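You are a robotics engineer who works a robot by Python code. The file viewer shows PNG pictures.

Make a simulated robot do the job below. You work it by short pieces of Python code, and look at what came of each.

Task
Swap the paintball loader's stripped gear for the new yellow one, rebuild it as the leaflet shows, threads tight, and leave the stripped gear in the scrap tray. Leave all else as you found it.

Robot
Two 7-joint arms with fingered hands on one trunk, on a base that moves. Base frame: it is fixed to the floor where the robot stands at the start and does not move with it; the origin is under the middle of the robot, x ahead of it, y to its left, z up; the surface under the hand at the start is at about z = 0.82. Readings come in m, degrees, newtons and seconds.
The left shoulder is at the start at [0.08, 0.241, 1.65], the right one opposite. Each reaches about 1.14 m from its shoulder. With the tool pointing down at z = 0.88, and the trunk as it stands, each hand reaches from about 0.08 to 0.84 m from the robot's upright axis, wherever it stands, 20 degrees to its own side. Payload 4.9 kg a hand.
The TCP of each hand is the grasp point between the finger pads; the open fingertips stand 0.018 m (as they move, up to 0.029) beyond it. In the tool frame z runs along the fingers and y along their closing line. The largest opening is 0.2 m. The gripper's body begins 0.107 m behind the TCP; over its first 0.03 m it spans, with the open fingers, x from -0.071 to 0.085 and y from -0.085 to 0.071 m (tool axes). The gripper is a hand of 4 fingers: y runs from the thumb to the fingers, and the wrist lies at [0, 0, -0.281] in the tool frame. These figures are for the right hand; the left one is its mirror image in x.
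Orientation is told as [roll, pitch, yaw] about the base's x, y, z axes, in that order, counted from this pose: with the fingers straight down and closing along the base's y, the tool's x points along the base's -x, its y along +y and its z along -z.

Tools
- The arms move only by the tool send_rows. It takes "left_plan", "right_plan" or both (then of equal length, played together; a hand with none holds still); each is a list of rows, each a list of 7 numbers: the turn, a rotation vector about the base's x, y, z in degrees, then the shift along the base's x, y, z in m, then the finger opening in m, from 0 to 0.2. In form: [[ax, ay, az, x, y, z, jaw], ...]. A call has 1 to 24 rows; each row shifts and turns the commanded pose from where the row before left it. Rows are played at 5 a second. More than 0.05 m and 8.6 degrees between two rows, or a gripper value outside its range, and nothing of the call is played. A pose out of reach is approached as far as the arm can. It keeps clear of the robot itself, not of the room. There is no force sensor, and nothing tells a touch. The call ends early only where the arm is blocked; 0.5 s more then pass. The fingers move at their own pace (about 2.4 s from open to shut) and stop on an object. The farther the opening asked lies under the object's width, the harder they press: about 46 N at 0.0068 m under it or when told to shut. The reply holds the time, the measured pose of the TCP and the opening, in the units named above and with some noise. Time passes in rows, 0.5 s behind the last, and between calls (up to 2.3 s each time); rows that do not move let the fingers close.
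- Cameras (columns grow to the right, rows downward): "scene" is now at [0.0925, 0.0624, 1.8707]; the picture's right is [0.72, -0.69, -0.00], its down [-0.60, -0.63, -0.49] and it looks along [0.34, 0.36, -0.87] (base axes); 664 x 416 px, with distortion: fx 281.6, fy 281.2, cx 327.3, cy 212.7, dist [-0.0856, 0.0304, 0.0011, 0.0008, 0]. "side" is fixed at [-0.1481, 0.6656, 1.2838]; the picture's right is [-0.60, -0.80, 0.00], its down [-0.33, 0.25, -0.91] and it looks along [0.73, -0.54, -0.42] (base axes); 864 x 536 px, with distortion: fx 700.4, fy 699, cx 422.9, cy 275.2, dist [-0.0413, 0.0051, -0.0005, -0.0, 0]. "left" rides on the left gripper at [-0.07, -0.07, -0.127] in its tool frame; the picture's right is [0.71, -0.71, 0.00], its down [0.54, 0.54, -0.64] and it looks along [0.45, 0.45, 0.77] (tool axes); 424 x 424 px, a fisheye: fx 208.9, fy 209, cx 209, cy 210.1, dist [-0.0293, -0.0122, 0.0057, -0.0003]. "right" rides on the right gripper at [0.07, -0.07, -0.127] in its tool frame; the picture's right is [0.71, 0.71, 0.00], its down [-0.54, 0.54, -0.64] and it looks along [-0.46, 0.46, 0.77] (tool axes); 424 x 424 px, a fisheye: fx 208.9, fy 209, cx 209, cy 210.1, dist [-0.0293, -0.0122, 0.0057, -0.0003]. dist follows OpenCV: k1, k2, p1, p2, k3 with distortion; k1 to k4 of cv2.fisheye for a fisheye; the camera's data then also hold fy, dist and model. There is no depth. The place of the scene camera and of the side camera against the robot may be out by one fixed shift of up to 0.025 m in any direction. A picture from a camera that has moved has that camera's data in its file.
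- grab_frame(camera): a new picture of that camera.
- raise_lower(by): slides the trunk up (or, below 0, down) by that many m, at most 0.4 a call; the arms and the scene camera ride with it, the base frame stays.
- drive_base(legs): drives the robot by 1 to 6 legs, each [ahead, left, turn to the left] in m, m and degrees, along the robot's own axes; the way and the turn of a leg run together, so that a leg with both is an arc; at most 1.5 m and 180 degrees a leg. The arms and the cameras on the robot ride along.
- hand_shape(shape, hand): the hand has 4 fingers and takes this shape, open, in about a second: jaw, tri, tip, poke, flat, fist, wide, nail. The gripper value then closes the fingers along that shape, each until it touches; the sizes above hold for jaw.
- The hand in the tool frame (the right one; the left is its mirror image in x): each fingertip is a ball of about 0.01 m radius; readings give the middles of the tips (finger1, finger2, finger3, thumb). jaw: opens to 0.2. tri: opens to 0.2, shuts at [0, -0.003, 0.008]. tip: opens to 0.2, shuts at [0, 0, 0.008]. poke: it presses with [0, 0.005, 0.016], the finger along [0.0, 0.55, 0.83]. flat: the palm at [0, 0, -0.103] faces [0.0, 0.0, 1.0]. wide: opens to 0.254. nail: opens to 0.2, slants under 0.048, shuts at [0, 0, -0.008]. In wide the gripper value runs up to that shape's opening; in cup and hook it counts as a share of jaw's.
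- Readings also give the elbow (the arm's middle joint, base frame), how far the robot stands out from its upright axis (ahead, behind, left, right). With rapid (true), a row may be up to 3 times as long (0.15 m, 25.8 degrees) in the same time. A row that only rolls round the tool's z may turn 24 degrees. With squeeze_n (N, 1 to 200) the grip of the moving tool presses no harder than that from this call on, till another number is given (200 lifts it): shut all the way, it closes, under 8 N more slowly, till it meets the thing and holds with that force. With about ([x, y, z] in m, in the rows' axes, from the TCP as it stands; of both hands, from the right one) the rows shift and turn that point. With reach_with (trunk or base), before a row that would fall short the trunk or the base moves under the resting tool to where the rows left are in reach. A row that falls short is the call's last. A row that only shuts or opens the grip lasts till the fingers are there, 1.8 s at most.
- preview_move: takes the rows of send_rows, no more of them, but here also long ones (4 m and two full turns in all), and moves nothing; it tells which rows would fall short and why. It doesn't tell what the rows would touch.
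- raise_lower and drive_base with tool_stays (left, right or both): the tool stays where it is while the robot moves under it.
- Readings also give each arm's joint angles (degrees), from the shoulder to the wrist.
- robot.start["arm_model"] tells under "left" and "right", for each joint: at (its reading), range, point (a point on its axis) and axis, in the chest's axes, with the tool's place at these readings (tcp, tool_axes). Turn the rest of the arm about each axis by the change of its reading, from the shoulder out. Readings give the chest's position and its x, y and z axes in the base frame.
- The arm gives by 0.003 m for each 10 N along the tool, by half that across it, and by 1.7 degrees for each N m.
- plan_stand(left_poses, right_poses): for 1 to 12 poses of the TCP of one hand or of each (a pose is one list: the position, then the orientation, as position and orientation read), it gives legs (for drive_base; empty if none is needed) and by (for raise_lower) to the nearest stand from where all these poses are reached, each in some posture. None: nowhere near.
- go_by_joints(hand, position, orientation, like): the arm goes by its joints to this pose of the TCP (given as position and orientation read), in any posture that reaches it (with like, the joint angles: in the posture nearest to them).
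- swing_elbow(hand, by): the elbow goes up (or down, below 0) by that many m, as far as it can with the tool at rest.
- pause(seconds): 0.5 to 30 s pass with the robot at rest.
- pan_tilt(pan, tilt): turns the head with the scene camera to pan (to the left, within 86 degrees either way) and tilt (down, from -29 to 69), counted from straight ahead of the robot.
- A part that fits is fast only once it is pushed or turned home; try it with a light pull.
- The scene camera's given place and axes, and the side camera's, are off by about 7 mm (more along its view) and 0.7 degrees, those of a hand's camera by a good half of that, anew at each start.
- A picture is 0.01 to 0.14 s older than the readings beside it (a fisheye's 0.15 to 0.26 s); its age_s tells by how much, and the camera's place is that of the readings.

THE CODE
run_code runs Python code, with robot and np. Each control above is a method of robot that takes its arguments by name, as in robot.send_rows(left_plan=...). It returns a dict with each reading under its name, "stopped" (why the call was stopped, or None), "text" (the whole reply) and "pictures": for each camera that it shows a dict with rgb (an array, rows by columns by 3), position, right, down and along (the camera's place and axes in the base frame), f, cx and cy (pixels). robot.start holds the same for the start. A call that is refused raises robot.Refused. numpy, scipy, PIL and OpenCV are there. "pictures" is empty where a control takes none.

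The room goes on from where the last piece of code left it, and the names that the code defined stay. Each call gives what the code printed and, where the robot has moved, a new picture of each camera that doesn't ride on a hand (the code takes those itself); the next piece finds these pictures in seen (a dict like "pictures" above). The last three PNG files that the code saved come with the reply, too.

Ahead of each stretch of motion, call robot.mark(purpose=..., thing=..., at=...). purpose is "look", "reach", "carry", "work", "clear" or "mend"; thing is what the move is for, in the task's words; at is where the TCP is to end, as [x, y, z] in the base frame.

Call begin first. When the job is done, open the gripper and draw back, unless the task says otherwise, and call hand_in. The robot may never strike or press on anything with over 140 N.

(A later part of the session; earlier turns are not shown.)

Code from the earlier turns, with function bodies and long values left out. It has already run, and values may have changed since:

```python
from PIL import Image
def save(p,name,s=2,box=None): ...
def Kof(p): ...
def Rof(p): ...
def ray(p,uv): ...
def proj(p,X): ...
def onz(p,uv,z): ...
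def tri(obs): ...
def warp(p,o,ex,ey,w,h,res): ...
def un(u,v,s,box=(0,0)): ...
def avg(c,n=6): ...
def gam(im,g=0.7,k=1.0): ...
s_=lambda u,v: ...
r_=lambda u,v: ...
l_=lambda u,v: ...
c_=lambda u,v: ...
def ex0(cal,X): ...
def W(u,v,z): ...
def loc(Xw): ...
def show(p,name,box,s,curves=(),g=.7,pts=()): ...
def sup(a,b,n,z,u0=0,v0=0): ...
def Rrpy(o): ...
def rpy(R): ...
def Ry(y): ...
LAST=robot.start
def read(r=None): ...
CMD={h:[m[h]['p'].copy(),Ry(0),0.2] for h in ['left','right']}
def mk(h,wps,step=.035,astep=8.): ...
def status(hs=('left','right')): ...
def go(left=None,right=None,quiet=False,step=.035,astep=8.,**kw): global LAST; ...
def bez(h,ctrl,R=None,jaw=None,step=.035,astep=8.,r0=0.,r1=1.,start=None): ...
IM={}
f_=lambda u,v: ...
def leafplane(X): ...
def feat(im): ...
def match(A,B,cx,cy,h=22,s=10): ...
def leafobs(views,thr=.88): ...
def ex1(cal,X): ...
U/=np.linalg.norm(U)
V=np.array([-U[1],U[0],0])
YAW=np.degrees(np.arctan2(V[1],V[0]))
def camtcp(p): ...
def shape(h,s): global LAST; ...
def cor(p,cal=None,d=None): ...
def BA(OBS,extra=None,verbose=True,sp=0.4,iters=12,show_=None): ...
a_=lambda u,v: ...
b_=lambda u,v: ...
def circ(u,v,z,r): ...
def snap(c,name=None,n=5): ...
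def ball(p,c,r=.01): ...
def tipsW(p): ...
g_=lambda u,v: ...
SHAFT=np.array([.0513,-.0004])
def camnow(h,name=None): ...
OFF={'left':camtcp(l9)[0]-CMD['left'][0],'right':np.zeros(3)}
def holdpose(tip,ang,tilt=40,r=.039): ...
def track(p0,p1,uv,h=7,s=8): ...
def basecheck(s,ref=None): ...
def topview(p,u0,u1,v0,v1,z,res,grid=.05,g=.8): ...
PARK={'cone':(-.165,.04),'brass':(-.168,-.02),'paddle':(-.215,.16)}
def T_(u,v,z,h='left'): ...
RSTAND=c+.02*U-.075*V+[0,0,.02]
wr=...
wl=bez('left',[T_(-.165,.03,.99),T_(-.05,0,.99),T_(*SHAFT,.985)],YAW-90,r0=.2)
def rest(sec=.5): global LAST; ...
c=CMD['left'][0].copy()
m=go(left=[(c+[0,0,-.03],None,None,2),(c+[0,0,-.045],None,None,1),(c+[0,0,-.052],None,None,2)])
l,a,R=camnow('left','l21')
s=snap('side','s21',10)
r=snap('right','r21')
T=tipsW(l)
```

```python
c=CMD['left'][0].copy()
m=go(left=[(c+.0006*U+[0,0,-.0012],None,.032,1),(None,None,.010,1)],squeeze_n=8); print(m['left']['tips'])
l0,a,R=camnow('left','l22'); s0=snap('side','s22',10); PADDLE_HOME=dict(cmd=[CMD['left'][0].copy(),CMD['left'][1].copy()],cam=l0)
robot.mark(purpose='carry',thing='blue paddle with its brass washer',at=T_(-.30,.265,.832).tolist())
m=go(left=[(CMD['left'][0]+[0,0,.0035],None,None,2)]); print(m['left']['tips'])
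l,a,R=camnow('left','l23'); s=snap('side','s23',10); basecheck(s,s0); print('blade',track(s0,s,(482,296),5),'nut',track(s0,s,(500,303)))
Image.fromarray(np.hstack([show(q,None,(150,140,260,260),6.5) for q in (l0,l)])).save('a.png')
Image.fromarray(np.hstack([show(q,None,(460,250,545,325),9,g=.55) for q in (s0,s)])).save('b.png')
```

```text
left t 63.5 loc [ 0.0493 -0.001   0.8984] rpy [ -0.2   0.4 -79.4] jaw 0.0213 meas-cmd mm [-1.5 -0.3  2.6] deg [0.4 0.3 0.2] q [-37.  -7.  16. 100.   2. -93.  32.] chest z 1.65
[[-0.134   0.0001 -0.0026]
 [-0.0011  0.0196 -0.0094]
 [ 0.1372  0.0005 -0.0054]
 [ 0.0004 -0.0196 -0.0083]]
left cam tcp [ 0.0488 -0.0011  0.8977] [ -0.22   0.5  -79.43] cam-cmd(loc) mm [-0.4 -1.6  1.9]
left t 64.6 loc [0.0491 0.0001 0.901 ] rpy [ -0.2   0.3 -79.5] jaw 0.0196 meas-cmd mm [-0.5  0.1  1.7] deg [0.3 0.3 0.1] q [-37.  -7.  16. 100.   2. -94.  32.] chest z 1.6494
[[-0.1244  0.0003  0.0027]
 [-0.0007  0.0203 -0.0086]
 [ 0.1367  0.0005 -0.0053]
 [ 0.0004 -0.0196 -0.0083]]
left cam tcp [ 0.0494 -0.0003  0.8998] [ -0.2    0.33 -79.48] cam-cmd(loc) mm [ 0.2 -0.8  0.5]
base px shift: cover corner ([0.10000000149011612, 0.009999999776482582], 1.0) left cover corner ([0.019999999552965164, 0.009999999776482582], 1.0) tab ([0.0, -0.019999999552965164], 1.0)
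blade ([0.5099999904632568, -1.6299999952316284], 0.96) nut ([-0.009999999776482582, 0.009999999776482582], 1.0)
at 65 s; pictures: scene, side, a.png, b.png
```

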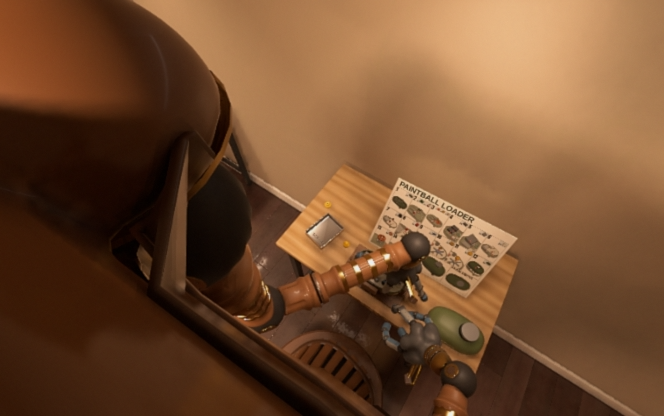

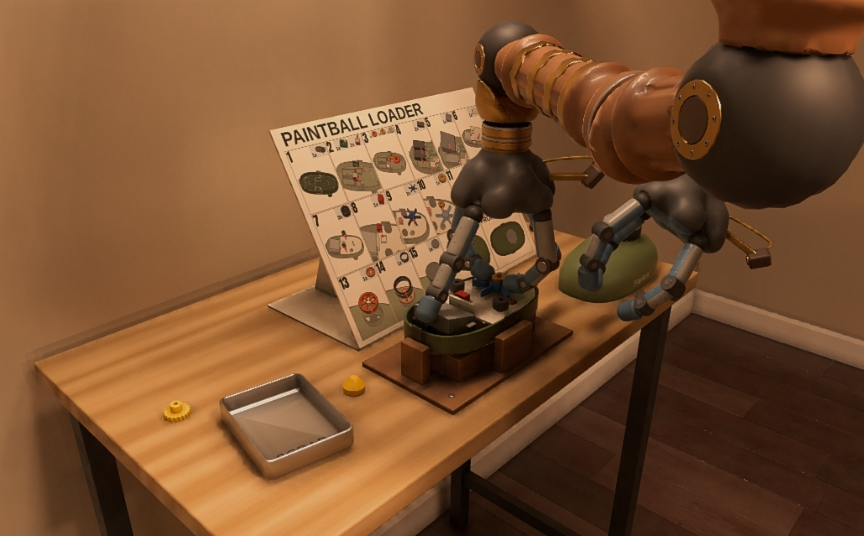

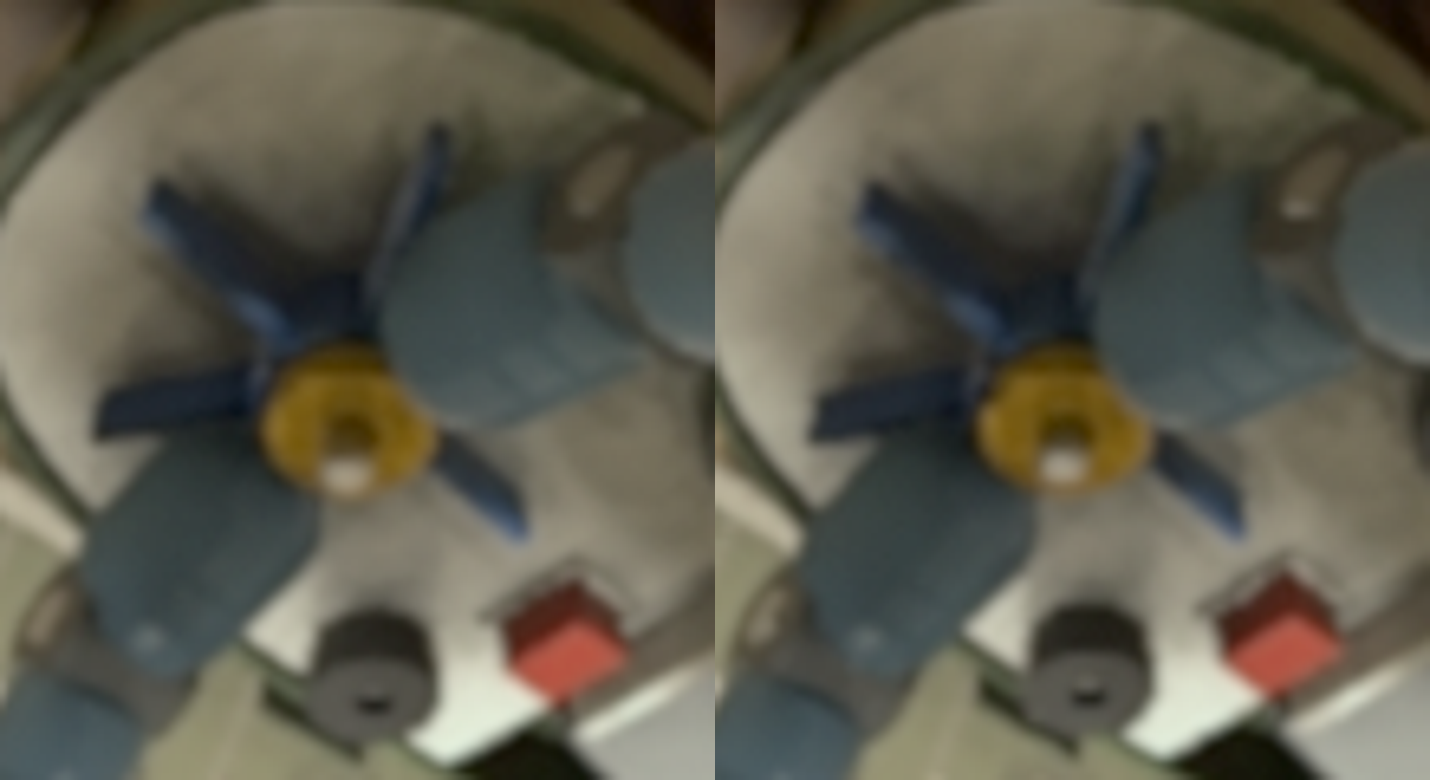

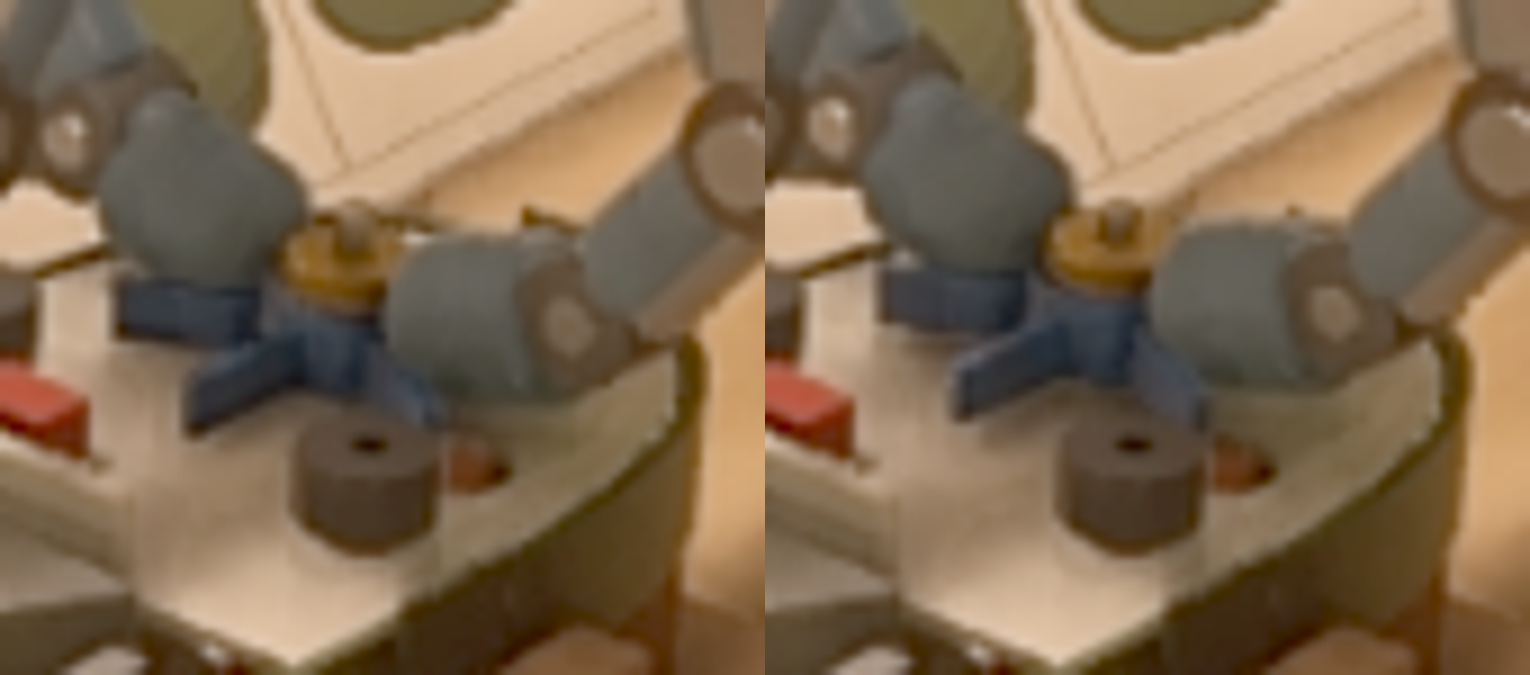

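```python
c=CMD['left'][0].copy()
m=go(left=[(c+[0,0,.024],None,None,4),(c+[0,0,.05],None,None,2)]); print(m['left']['tips'])
l,a,R=camnow('left','l24'); s=snap('side','s24',10); basecheck(s,IM['s22']); r=snap('right','r24')
show(l,'a.png',(110,90,310,290),6,g=.65); show(s,'b.png',(400,190,600,350),7,g=.55); show(r,'c.png',(170,170,320,320),7,g=.6)
```

```text
left t 66.2 loc [0.0507 0.0003 0.9524] rpy [  0.    0.2 -79.4] jaw 0.0186 meas-cmd mm [ 0.  -1.5  3.1] deg [0.2 0.  0.2] q [ -36.   -7.   15.  107.    2. -100.   32.] chest z 1.6494
[[-0.1324  0.0002 -0.001 ]
 [ 0.0011  0.0197 -0.0084]
 [ 0.1286 -0.0004  0.0009]
 [ 0.0004 -0.0196 -0.0083]]
left cam tcp [0.049  0.0002 0.9508] [ -0.07   0.15 -79.38] cam-cmd(loc) mm [-0.2 -0.3  1.5]
base px shift: cover corner ([-0.3100000023841858, -0.07000000029802322], 0.94) left cover corner ([-0.3499999940395355, 0.23000000417232513], 0.7) tab ([-0.23999999463558197, 0.03999999910593033], 0.97)
at 66 s; pictures: scene, side, a.png, b.png, c.png
```

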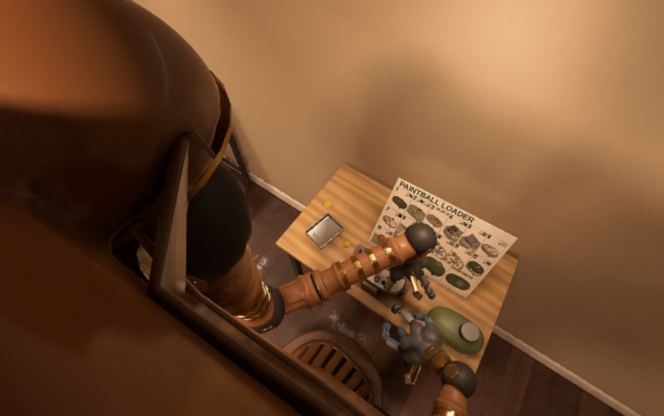

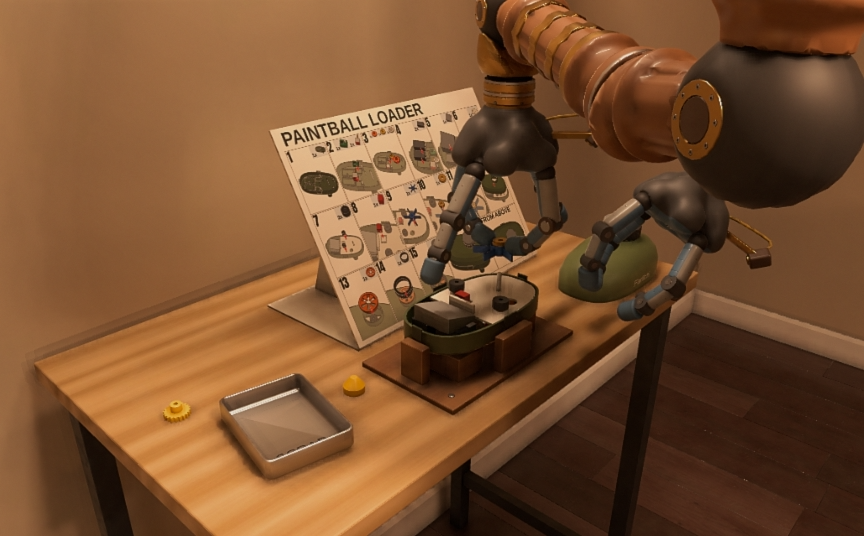

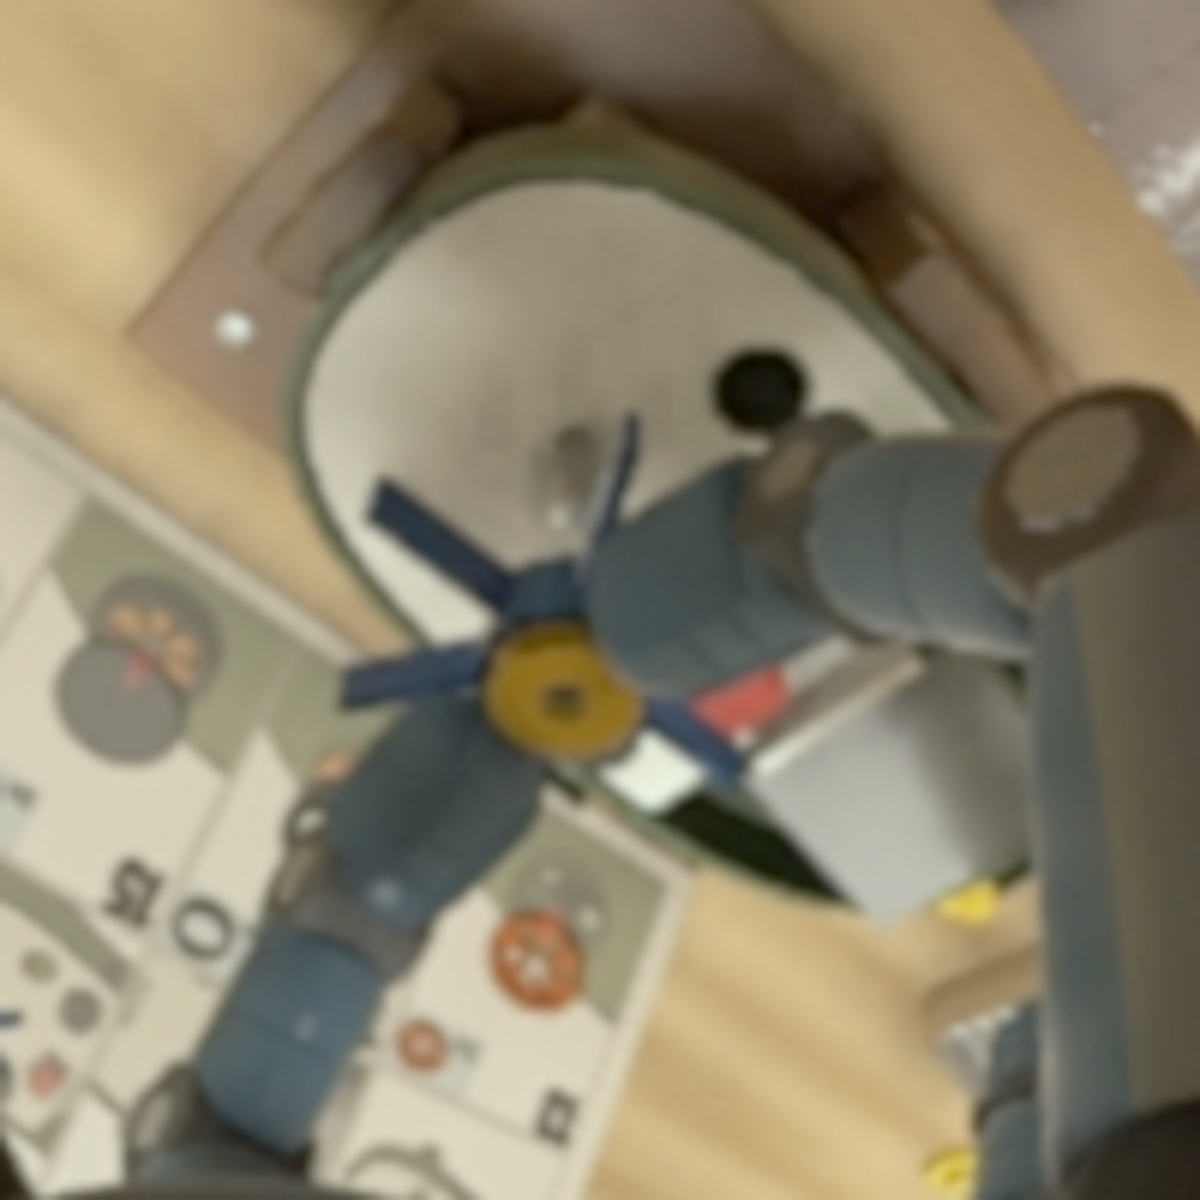

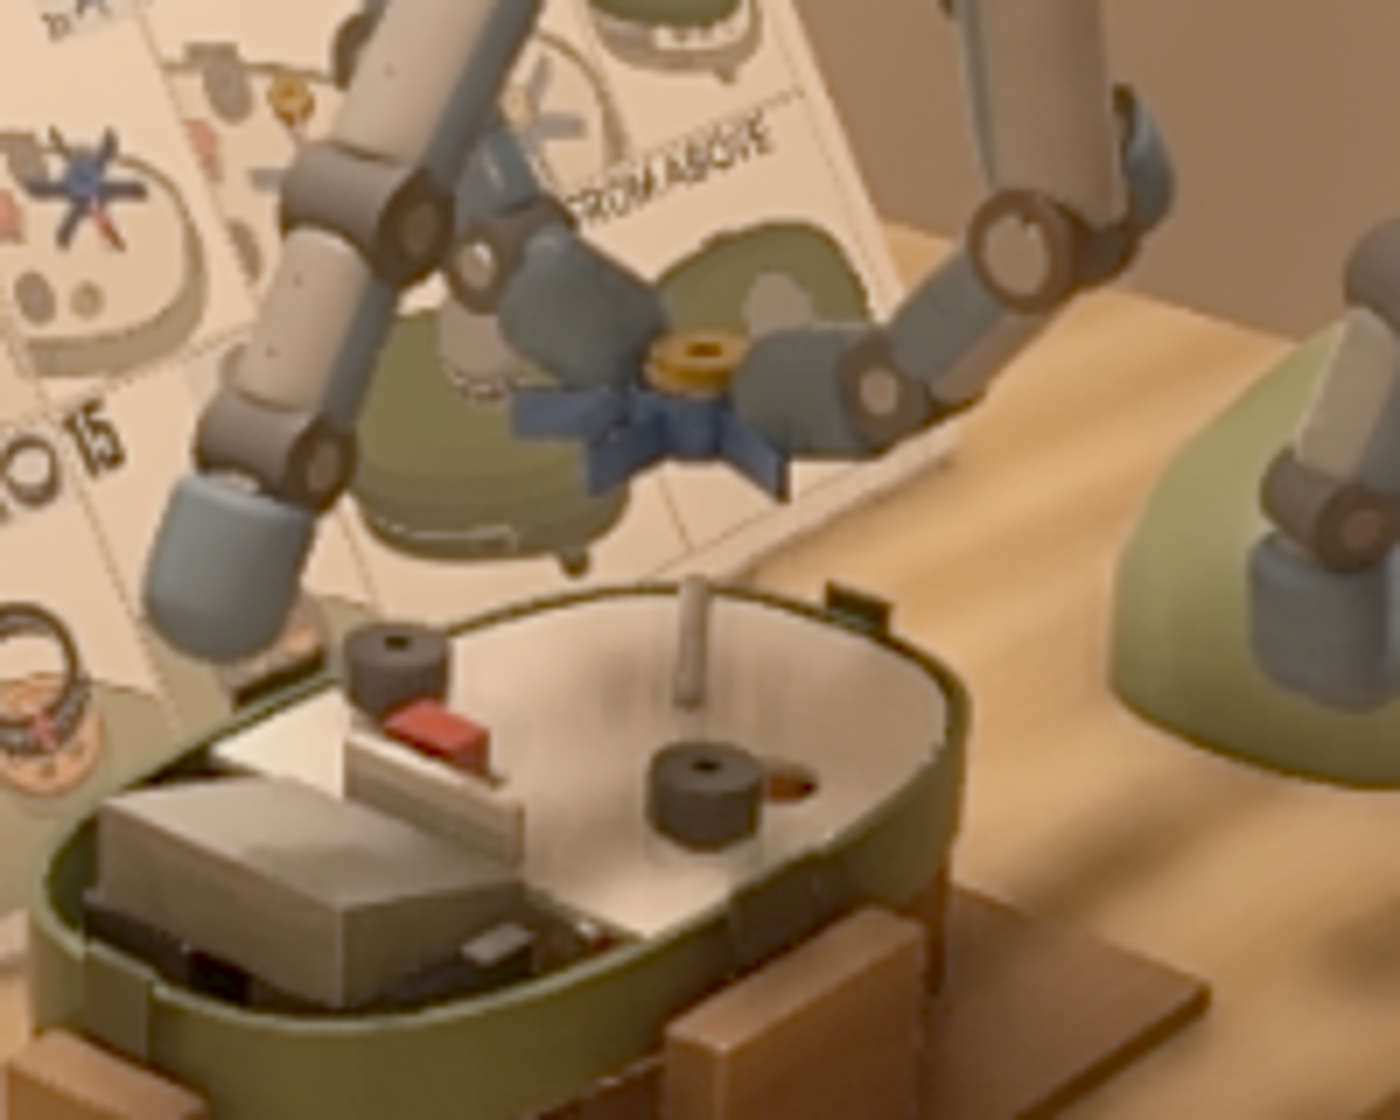

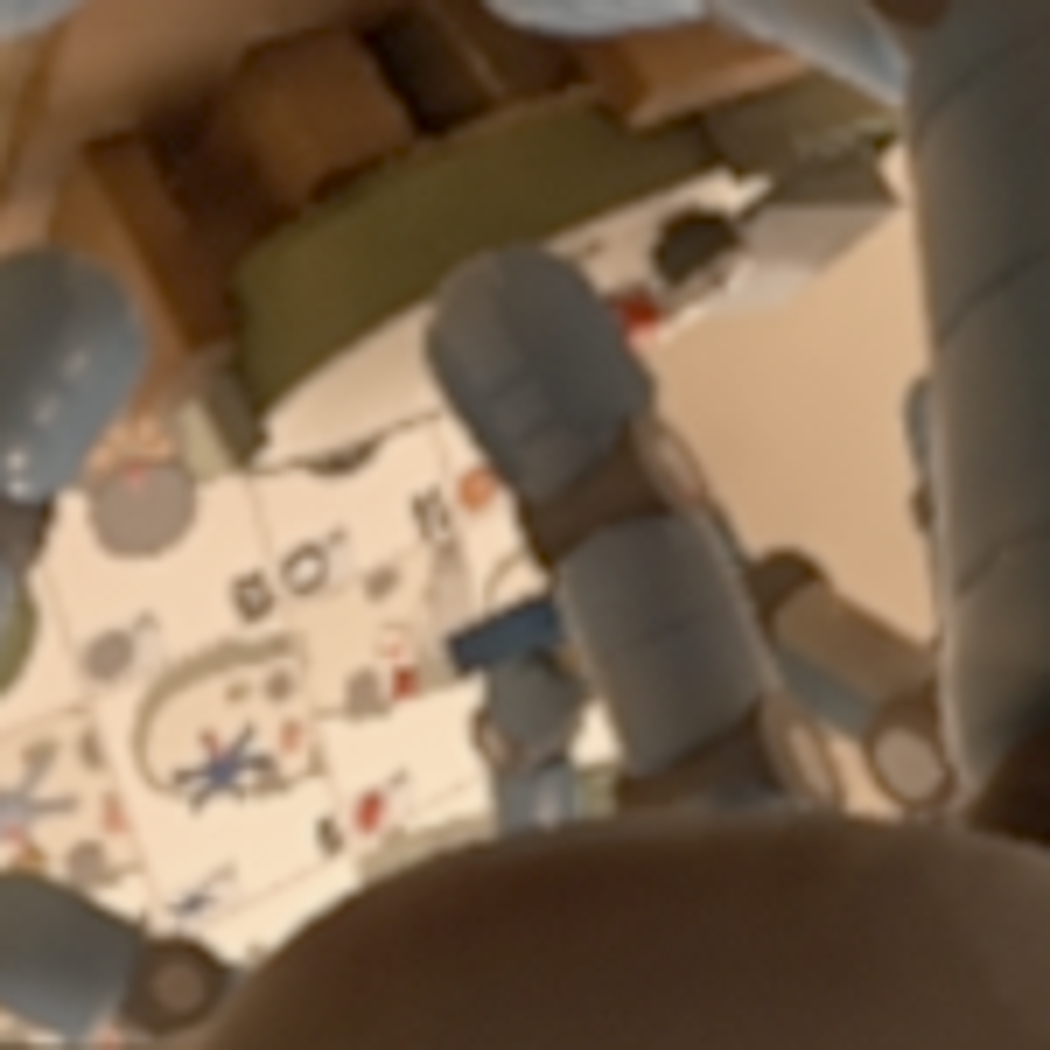

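```python
OFF['left']=.0012*U-.001*V+np.array([0,0,.0015])
PARK['paddle']=(-.30,.26); u,v=PARK['paddle']
wl=bez('left',[T_(-.20,-.01,.98),T_(-.34,0,.96),T_(u,.2,.93),T_(u,v,.92),T_(u,v,.855)],step=.036)+[(T_(u,v,.843),None,None,1),(T_(u,v,.836),None,None,1)]
pp=loc(np.array([w[0] for w in wl])); print(len(wl)); print(pp[::2].round(3))
rows,ps=mk('left',wl); print(robot.preview_move(left_plan=rows[:24])['text'])
assert all((a+.15<-.115) or b<.1 for a,b,_ in pp)
m=go(left=wl); print(m['left']['tips'])
l,a,R=camnow('left','l25'); s=snap('side','s25',10)
c=proj(cor(s),W(u,v,.83)).astype(int); show(s,'a.png',(c[0]-110,c[1]-70,c[0]+110,c[1]+50),6,[circ(u,v,.821,.034)],g=.6); show(l,'c.png',(110,90,310,290),5,[circ(u,v,.821,.034)],g=.65)
```

```text
22
[[ 0.033 -0.     0.951]
 [-0.011 -0.001  0.955]
 [-0.066 -0.001  0.959]
 [-0.131  0.005  0.962]
 [-0.198  0.022  0.96 ]
 [-0.256  0.061  0.953]
 [-0.29   0.119  0.94 ]
 [-0.302  0.181  0.924]
 [-0.303  0.232  0.903]
 [-0.301  0.259  0.87 ]
 [-0.301  0.261  0.842]]
every row is in reach
left fingertips at the last pose, as now bent (base frame): [[0.676, 0.372, 0.837], [0.672, 0.506, 0.844], [0.629, 0.628, 0.836], [0.634, 0.498, 0.844]]
left t 71.0 loc [-0.3015  0.2601  0.8349] rpy [ -0.1   0.2 -79.4] jaw 0.0180 meas-cmd mm [-0.9  0.2  0.4] deg [0.2 0.1 0.2] q [  2.  32.  49.  47. -26. -71. -27.] chest z 1.649
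[[-0.1245 -0.0001  0.0034]
 [-0.0001  0.0189 -0.0076]
 [ 0.1166 -0.0006  0.0062]
 [-0.0003 -0.0179 -0.0068]]
left cam tcp [-0.3007  0.2614  0.8328] [ -0.24   0.03 -79.37] cam-cmd(loc) mm [ 0.5  0.4 -1.7]
at 71 s; pictures: scene, side, a.png, c.png
```

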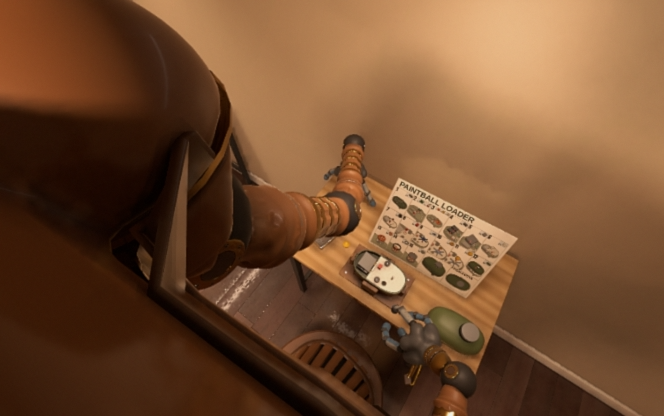

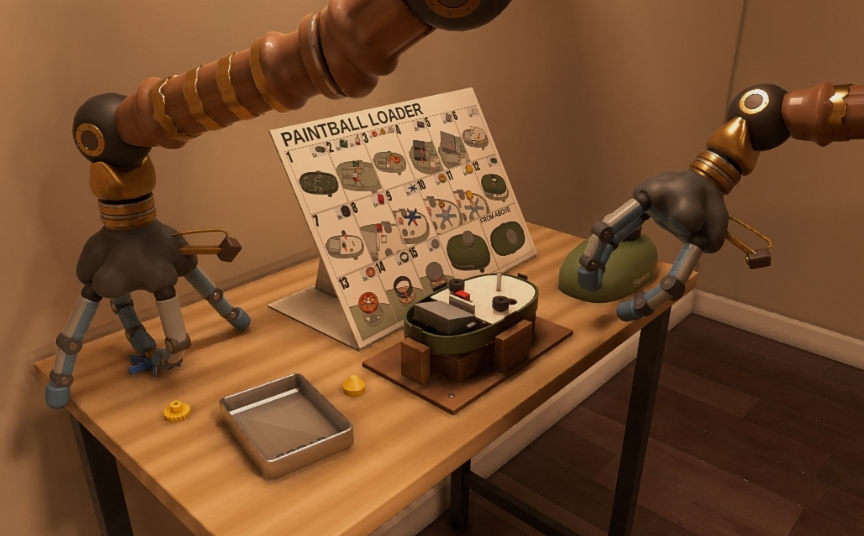

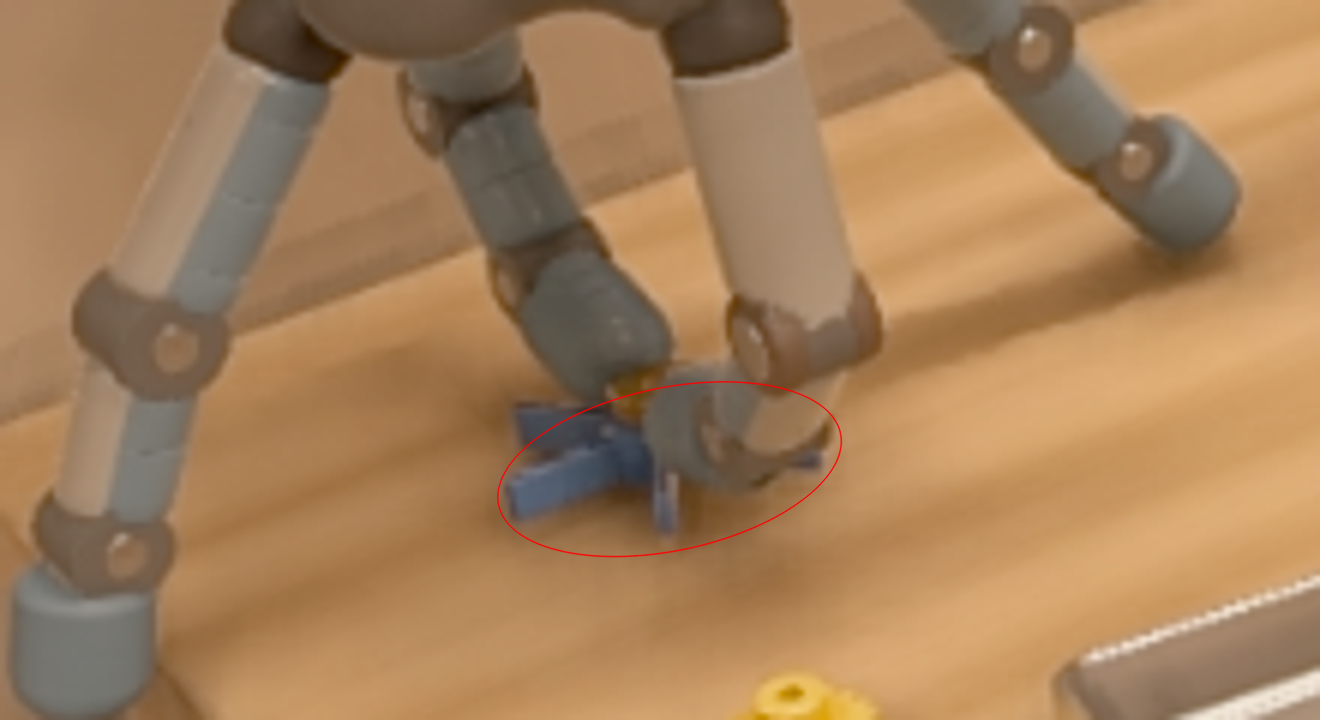

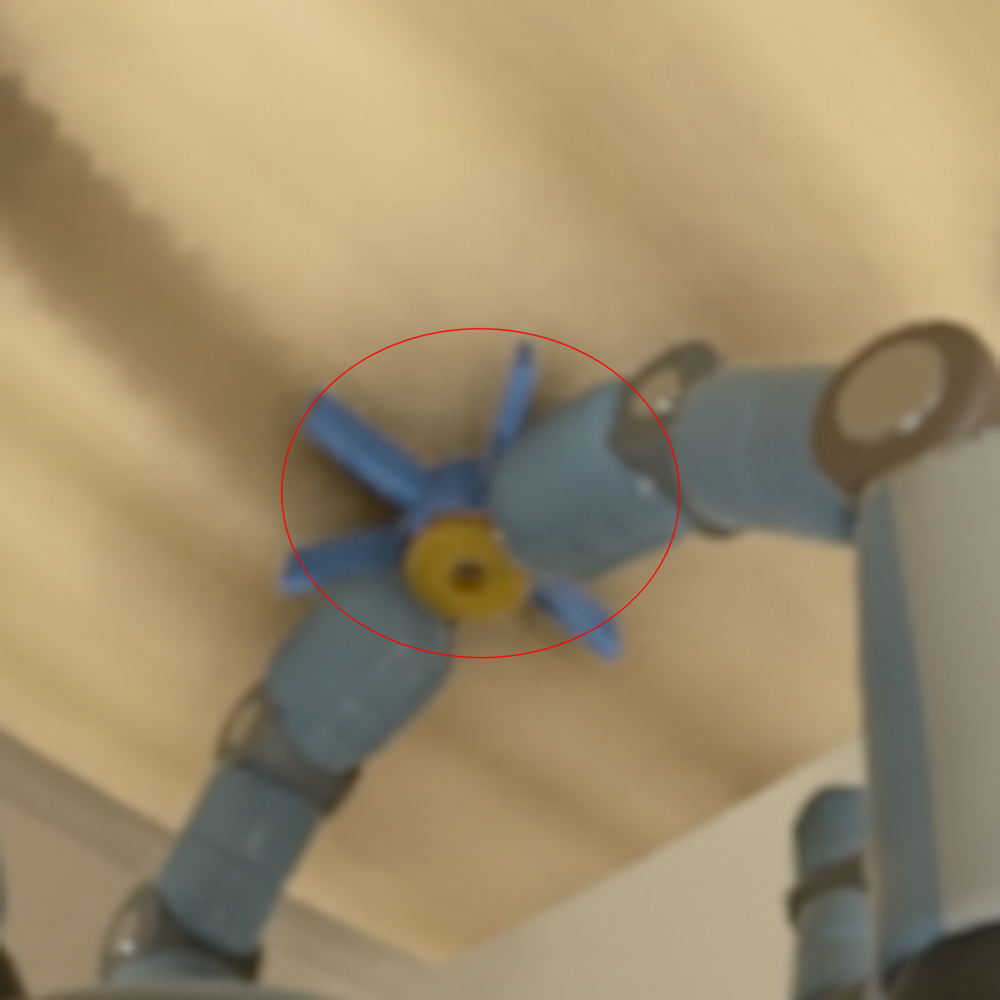

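```python
c=CMD['left'][0].copy()
m=go(left=[(c+[0,0,-.0035],None,None,2)]); print(m['left']['tips'])
l,a,R=camnow('left','l26'); s=snap('side','s26'); print('blade moved',track(IM['s25'],s,(int(proj(cor(s),W(u-.028,v,.826))[0]),int(proj(cor(s),W(u-.028,v,.826))[1])),5))
PADDLE_PARK=dict(cmd=[CMD['left'][0].copy(),CMD['left'][1].copy()],cam=l)
robot.mark(purpose='clear',thing='blue paddle with its brass washer',at=T_(u,v,.88).tolist())
c=CMD['left'][0].copy()
m=go(left=[(None,None,.019,1),(None,None,.025,1),(None,None,.031,1),(c+[0,0,.002],None,.038,1),(c+[0,0,.014],None,.038,1),(c+[0,0,.05],None,.038,2)],squeeze_n=20); print(m['left']['tips'])
l,a,R=camnow('left','l27'); s=snap('side','s27',10)
c=proj(cor(s),W(u,v,.83)).astype(int); show(s,'a.png',(c[0]-60,c[1]-60,c[0]+60,c[1]+40),10,[circ(u,v,.821,.034)],g=.6); show(l,'c.png',(130,100,290,260),6,[circ(u,v,.821,.034)],g=.65)
```

```text
left t 72.4 loc [-0.3002  0.2608  0.8318] rpy [ -0.1   0.2 -79.4] jaw 0.0182 meas-cmd mm [-0.  -1.   0.8] deg [0.2 0.1 0.2] q [  2.  32.  49.  46. -26. -71. -27.] chest z 1.649
[[-0.1352 -0.0001 -0.0049]
 [-0.0001  0.0189 -0.0076]
 [ 0.1276 -0.0003  0.0013]
 [-0.0003 -0.0179 -0.0068]]
left cam tcp [-0.3009  0.2607  0.8316] [ -0.12   0.14 -79.42] cam-cmd(loc) mm [ 0.3 -0.3  0.6]
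blade moved ([1.1299999952316284, 1.559999942779541], 0.91)
left t 74.9 loc [-0.3012  0.2599  0.8824] rpy [ -0.1   0.2 -79.4] jaw 0.0385 meas-cmd mm [-1.  -0.2  1.4] deg [0.2 0.1 0.2] q [ -3.  31.  51.  58. -24. -80. -29.] chest z 1.6491
[[-0.1462 -0.0009 -0.0135]
 [-0.0003  0.0288 -0.0073]
 [ 0.1374  0.0004 -0.0062]
 [-0.0002 -0.029  -0.0081]]
left cam tcp [-0.3005  0.2615  0.8822] [ -0.11   0.09 -79.45] cam-cmd(loc) mm [0.7 0.5 1.2]
at 75 s; pictures: scene, side, a.png, c.png
```

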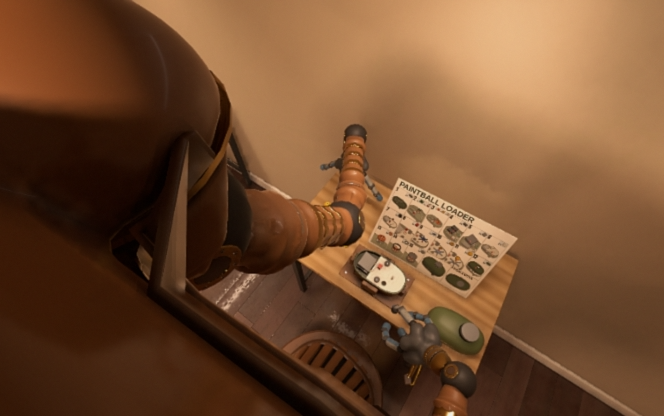

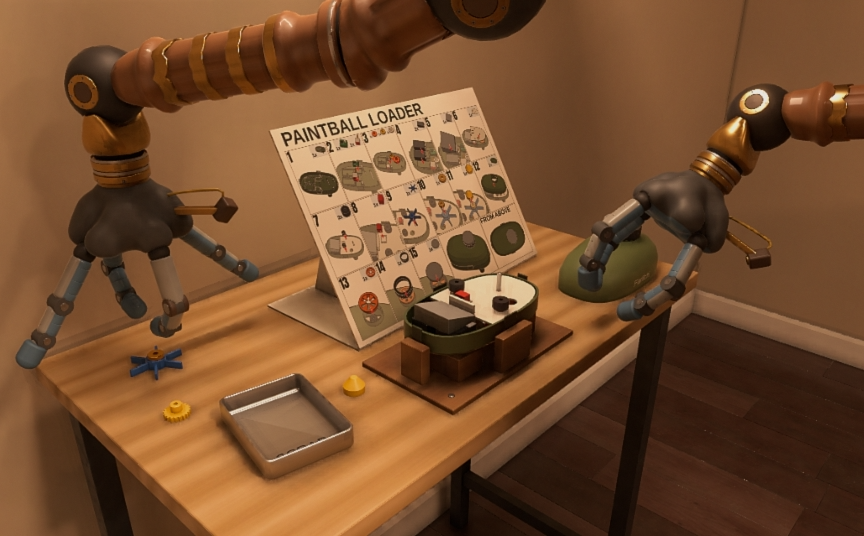

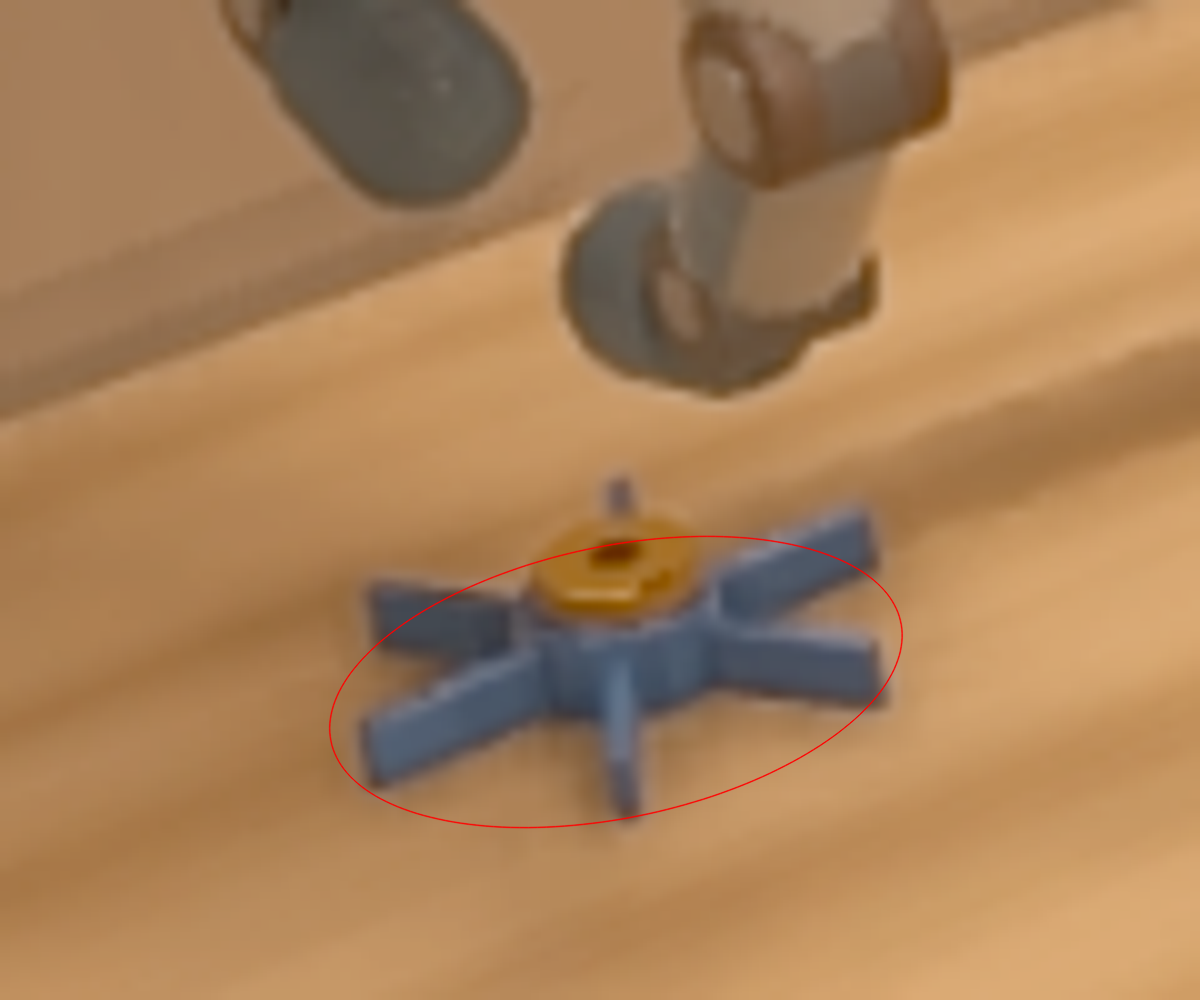

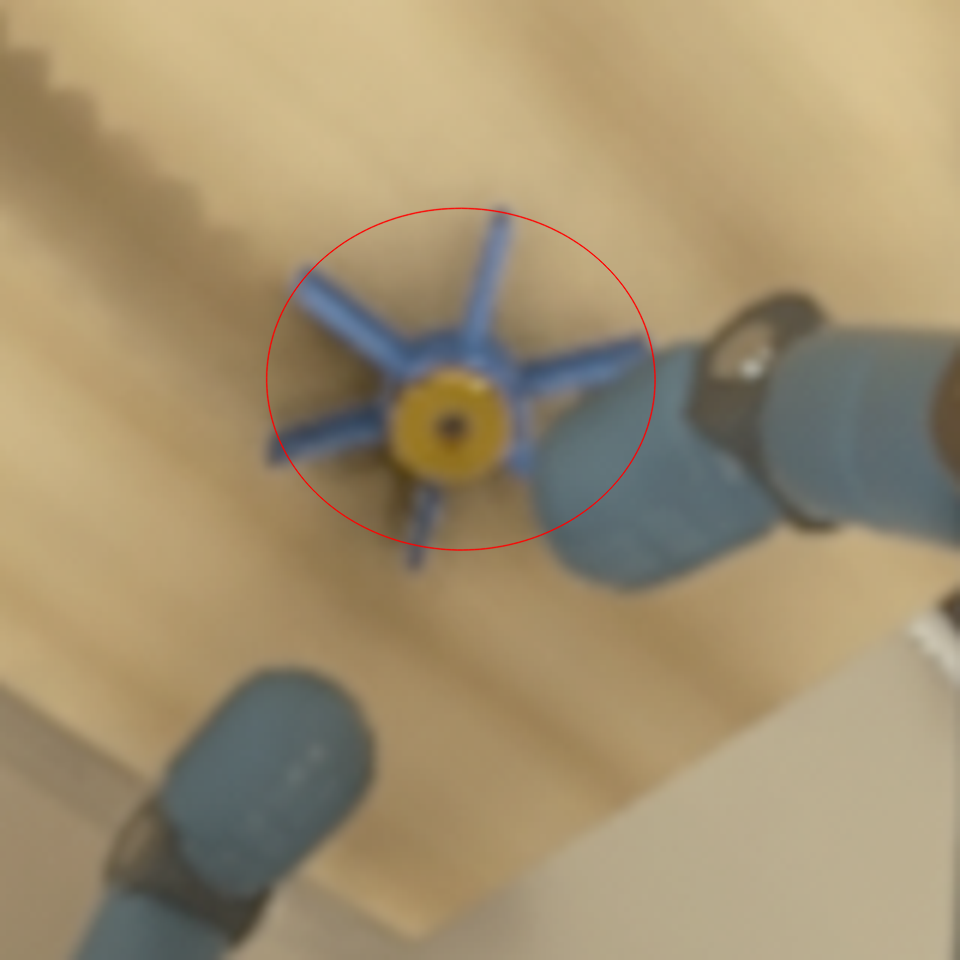

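```python
NF=np.array([.0095,-.0358]); NB=np.array([.0107,.036])
OFF['left']=.0012*U-.001*V+np.array([0,0,.0015])
robot.mark(purpose='reach',thing='front thumb nut',at=T_(*NF,.915).tolist())
wl=bez('left',[T_(-.31,.16,.97),T_(-.31,-.04,1.0),T_(-.04,-.036,.99)],YAW-190,step=.04,r0=.15)
for w in wl:
    for sx in(-1,1):
        q=loc(w[0]+w[1]@[sx*.15,0,-.01]); assert q[0]<-.125 or q[1]<.105+(q[2]-.821)*.55-.03,q
print(len(wl)); m=go(left=wl)
m=shape('left','jaw'); CMD['left'][2]=.2
wl=bez('left',[T_(*NF,.99),T_(*NF,.945)],YAW-280,step=.02); wl=[(w[0],w[1],.036,1) for w in wl]; print(len(wl))
m=go(left=wl,squeeze_n=30); print(m['left']['tips']); print([x for x in LAST['text'].split('\n') if 'allow' in x])
l,a,R=camnow('left','l28'); s=snap('side','s28',10); T=tipsW(l)
cur=[circ(*NF,.9013,.009),circ(*NB,.9013,.009)]
show(s,'a.png',(420,220,560,350),8,cur,g=.6); show(l,'c.png',(110,70,310,270),6,cur+[ball(l,x) for x in T],g=.65)
```

```text
19
left t 79.3 loc [-0.0413 -0.0365  0.9896] rpy [  -0.1    0.1 -179.6] jaw 0.0385 meas-cmd mm [-1.5 -0.2  1.1] deg [ 0.1 -0.1 -0. ] q [ -44.  -18.   27.  120.    8. -104.  -70.] chest z 1.6486
[[-0.1104  0.0002  0.008 ]
 [ 0.      0.108   0.009 ]
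 [ 0.1097 -0.0002  0.0086]
 [ 0.0002 -0.1091  0.0087]] 0.1926
15
left t 83.8 loc [ 0.009  -0.0379  0.9457] rpy [ 0.  -0.3 90.4] jaw 0.0357 meas-cmd mm [-2.9 -1.3  2.2] deg [ 0.3  0.  -0. ] q [ -67.  -19.   38.  112.   11.  -97. -148.] chest z 1.6487
[[-0.0254 -0.001   0.0082]
 [ 0.      0.0266  0.008 ]
 [ 0.0254 -0.0001  0.0082]
 [-0.0003 -0.0271  0.008 ]]
["left joints allow a turn about the tool's z of: [50.0, -340.0]"]
left cam tcp [ 0.0099 -0.0397  0.9447] [-0.04 -0.23 90.52] cam-cmd(loc) mm [ 1.6 -4.9  1.2]
at 84 s; pictures: scene, side, a.png, c.png
```

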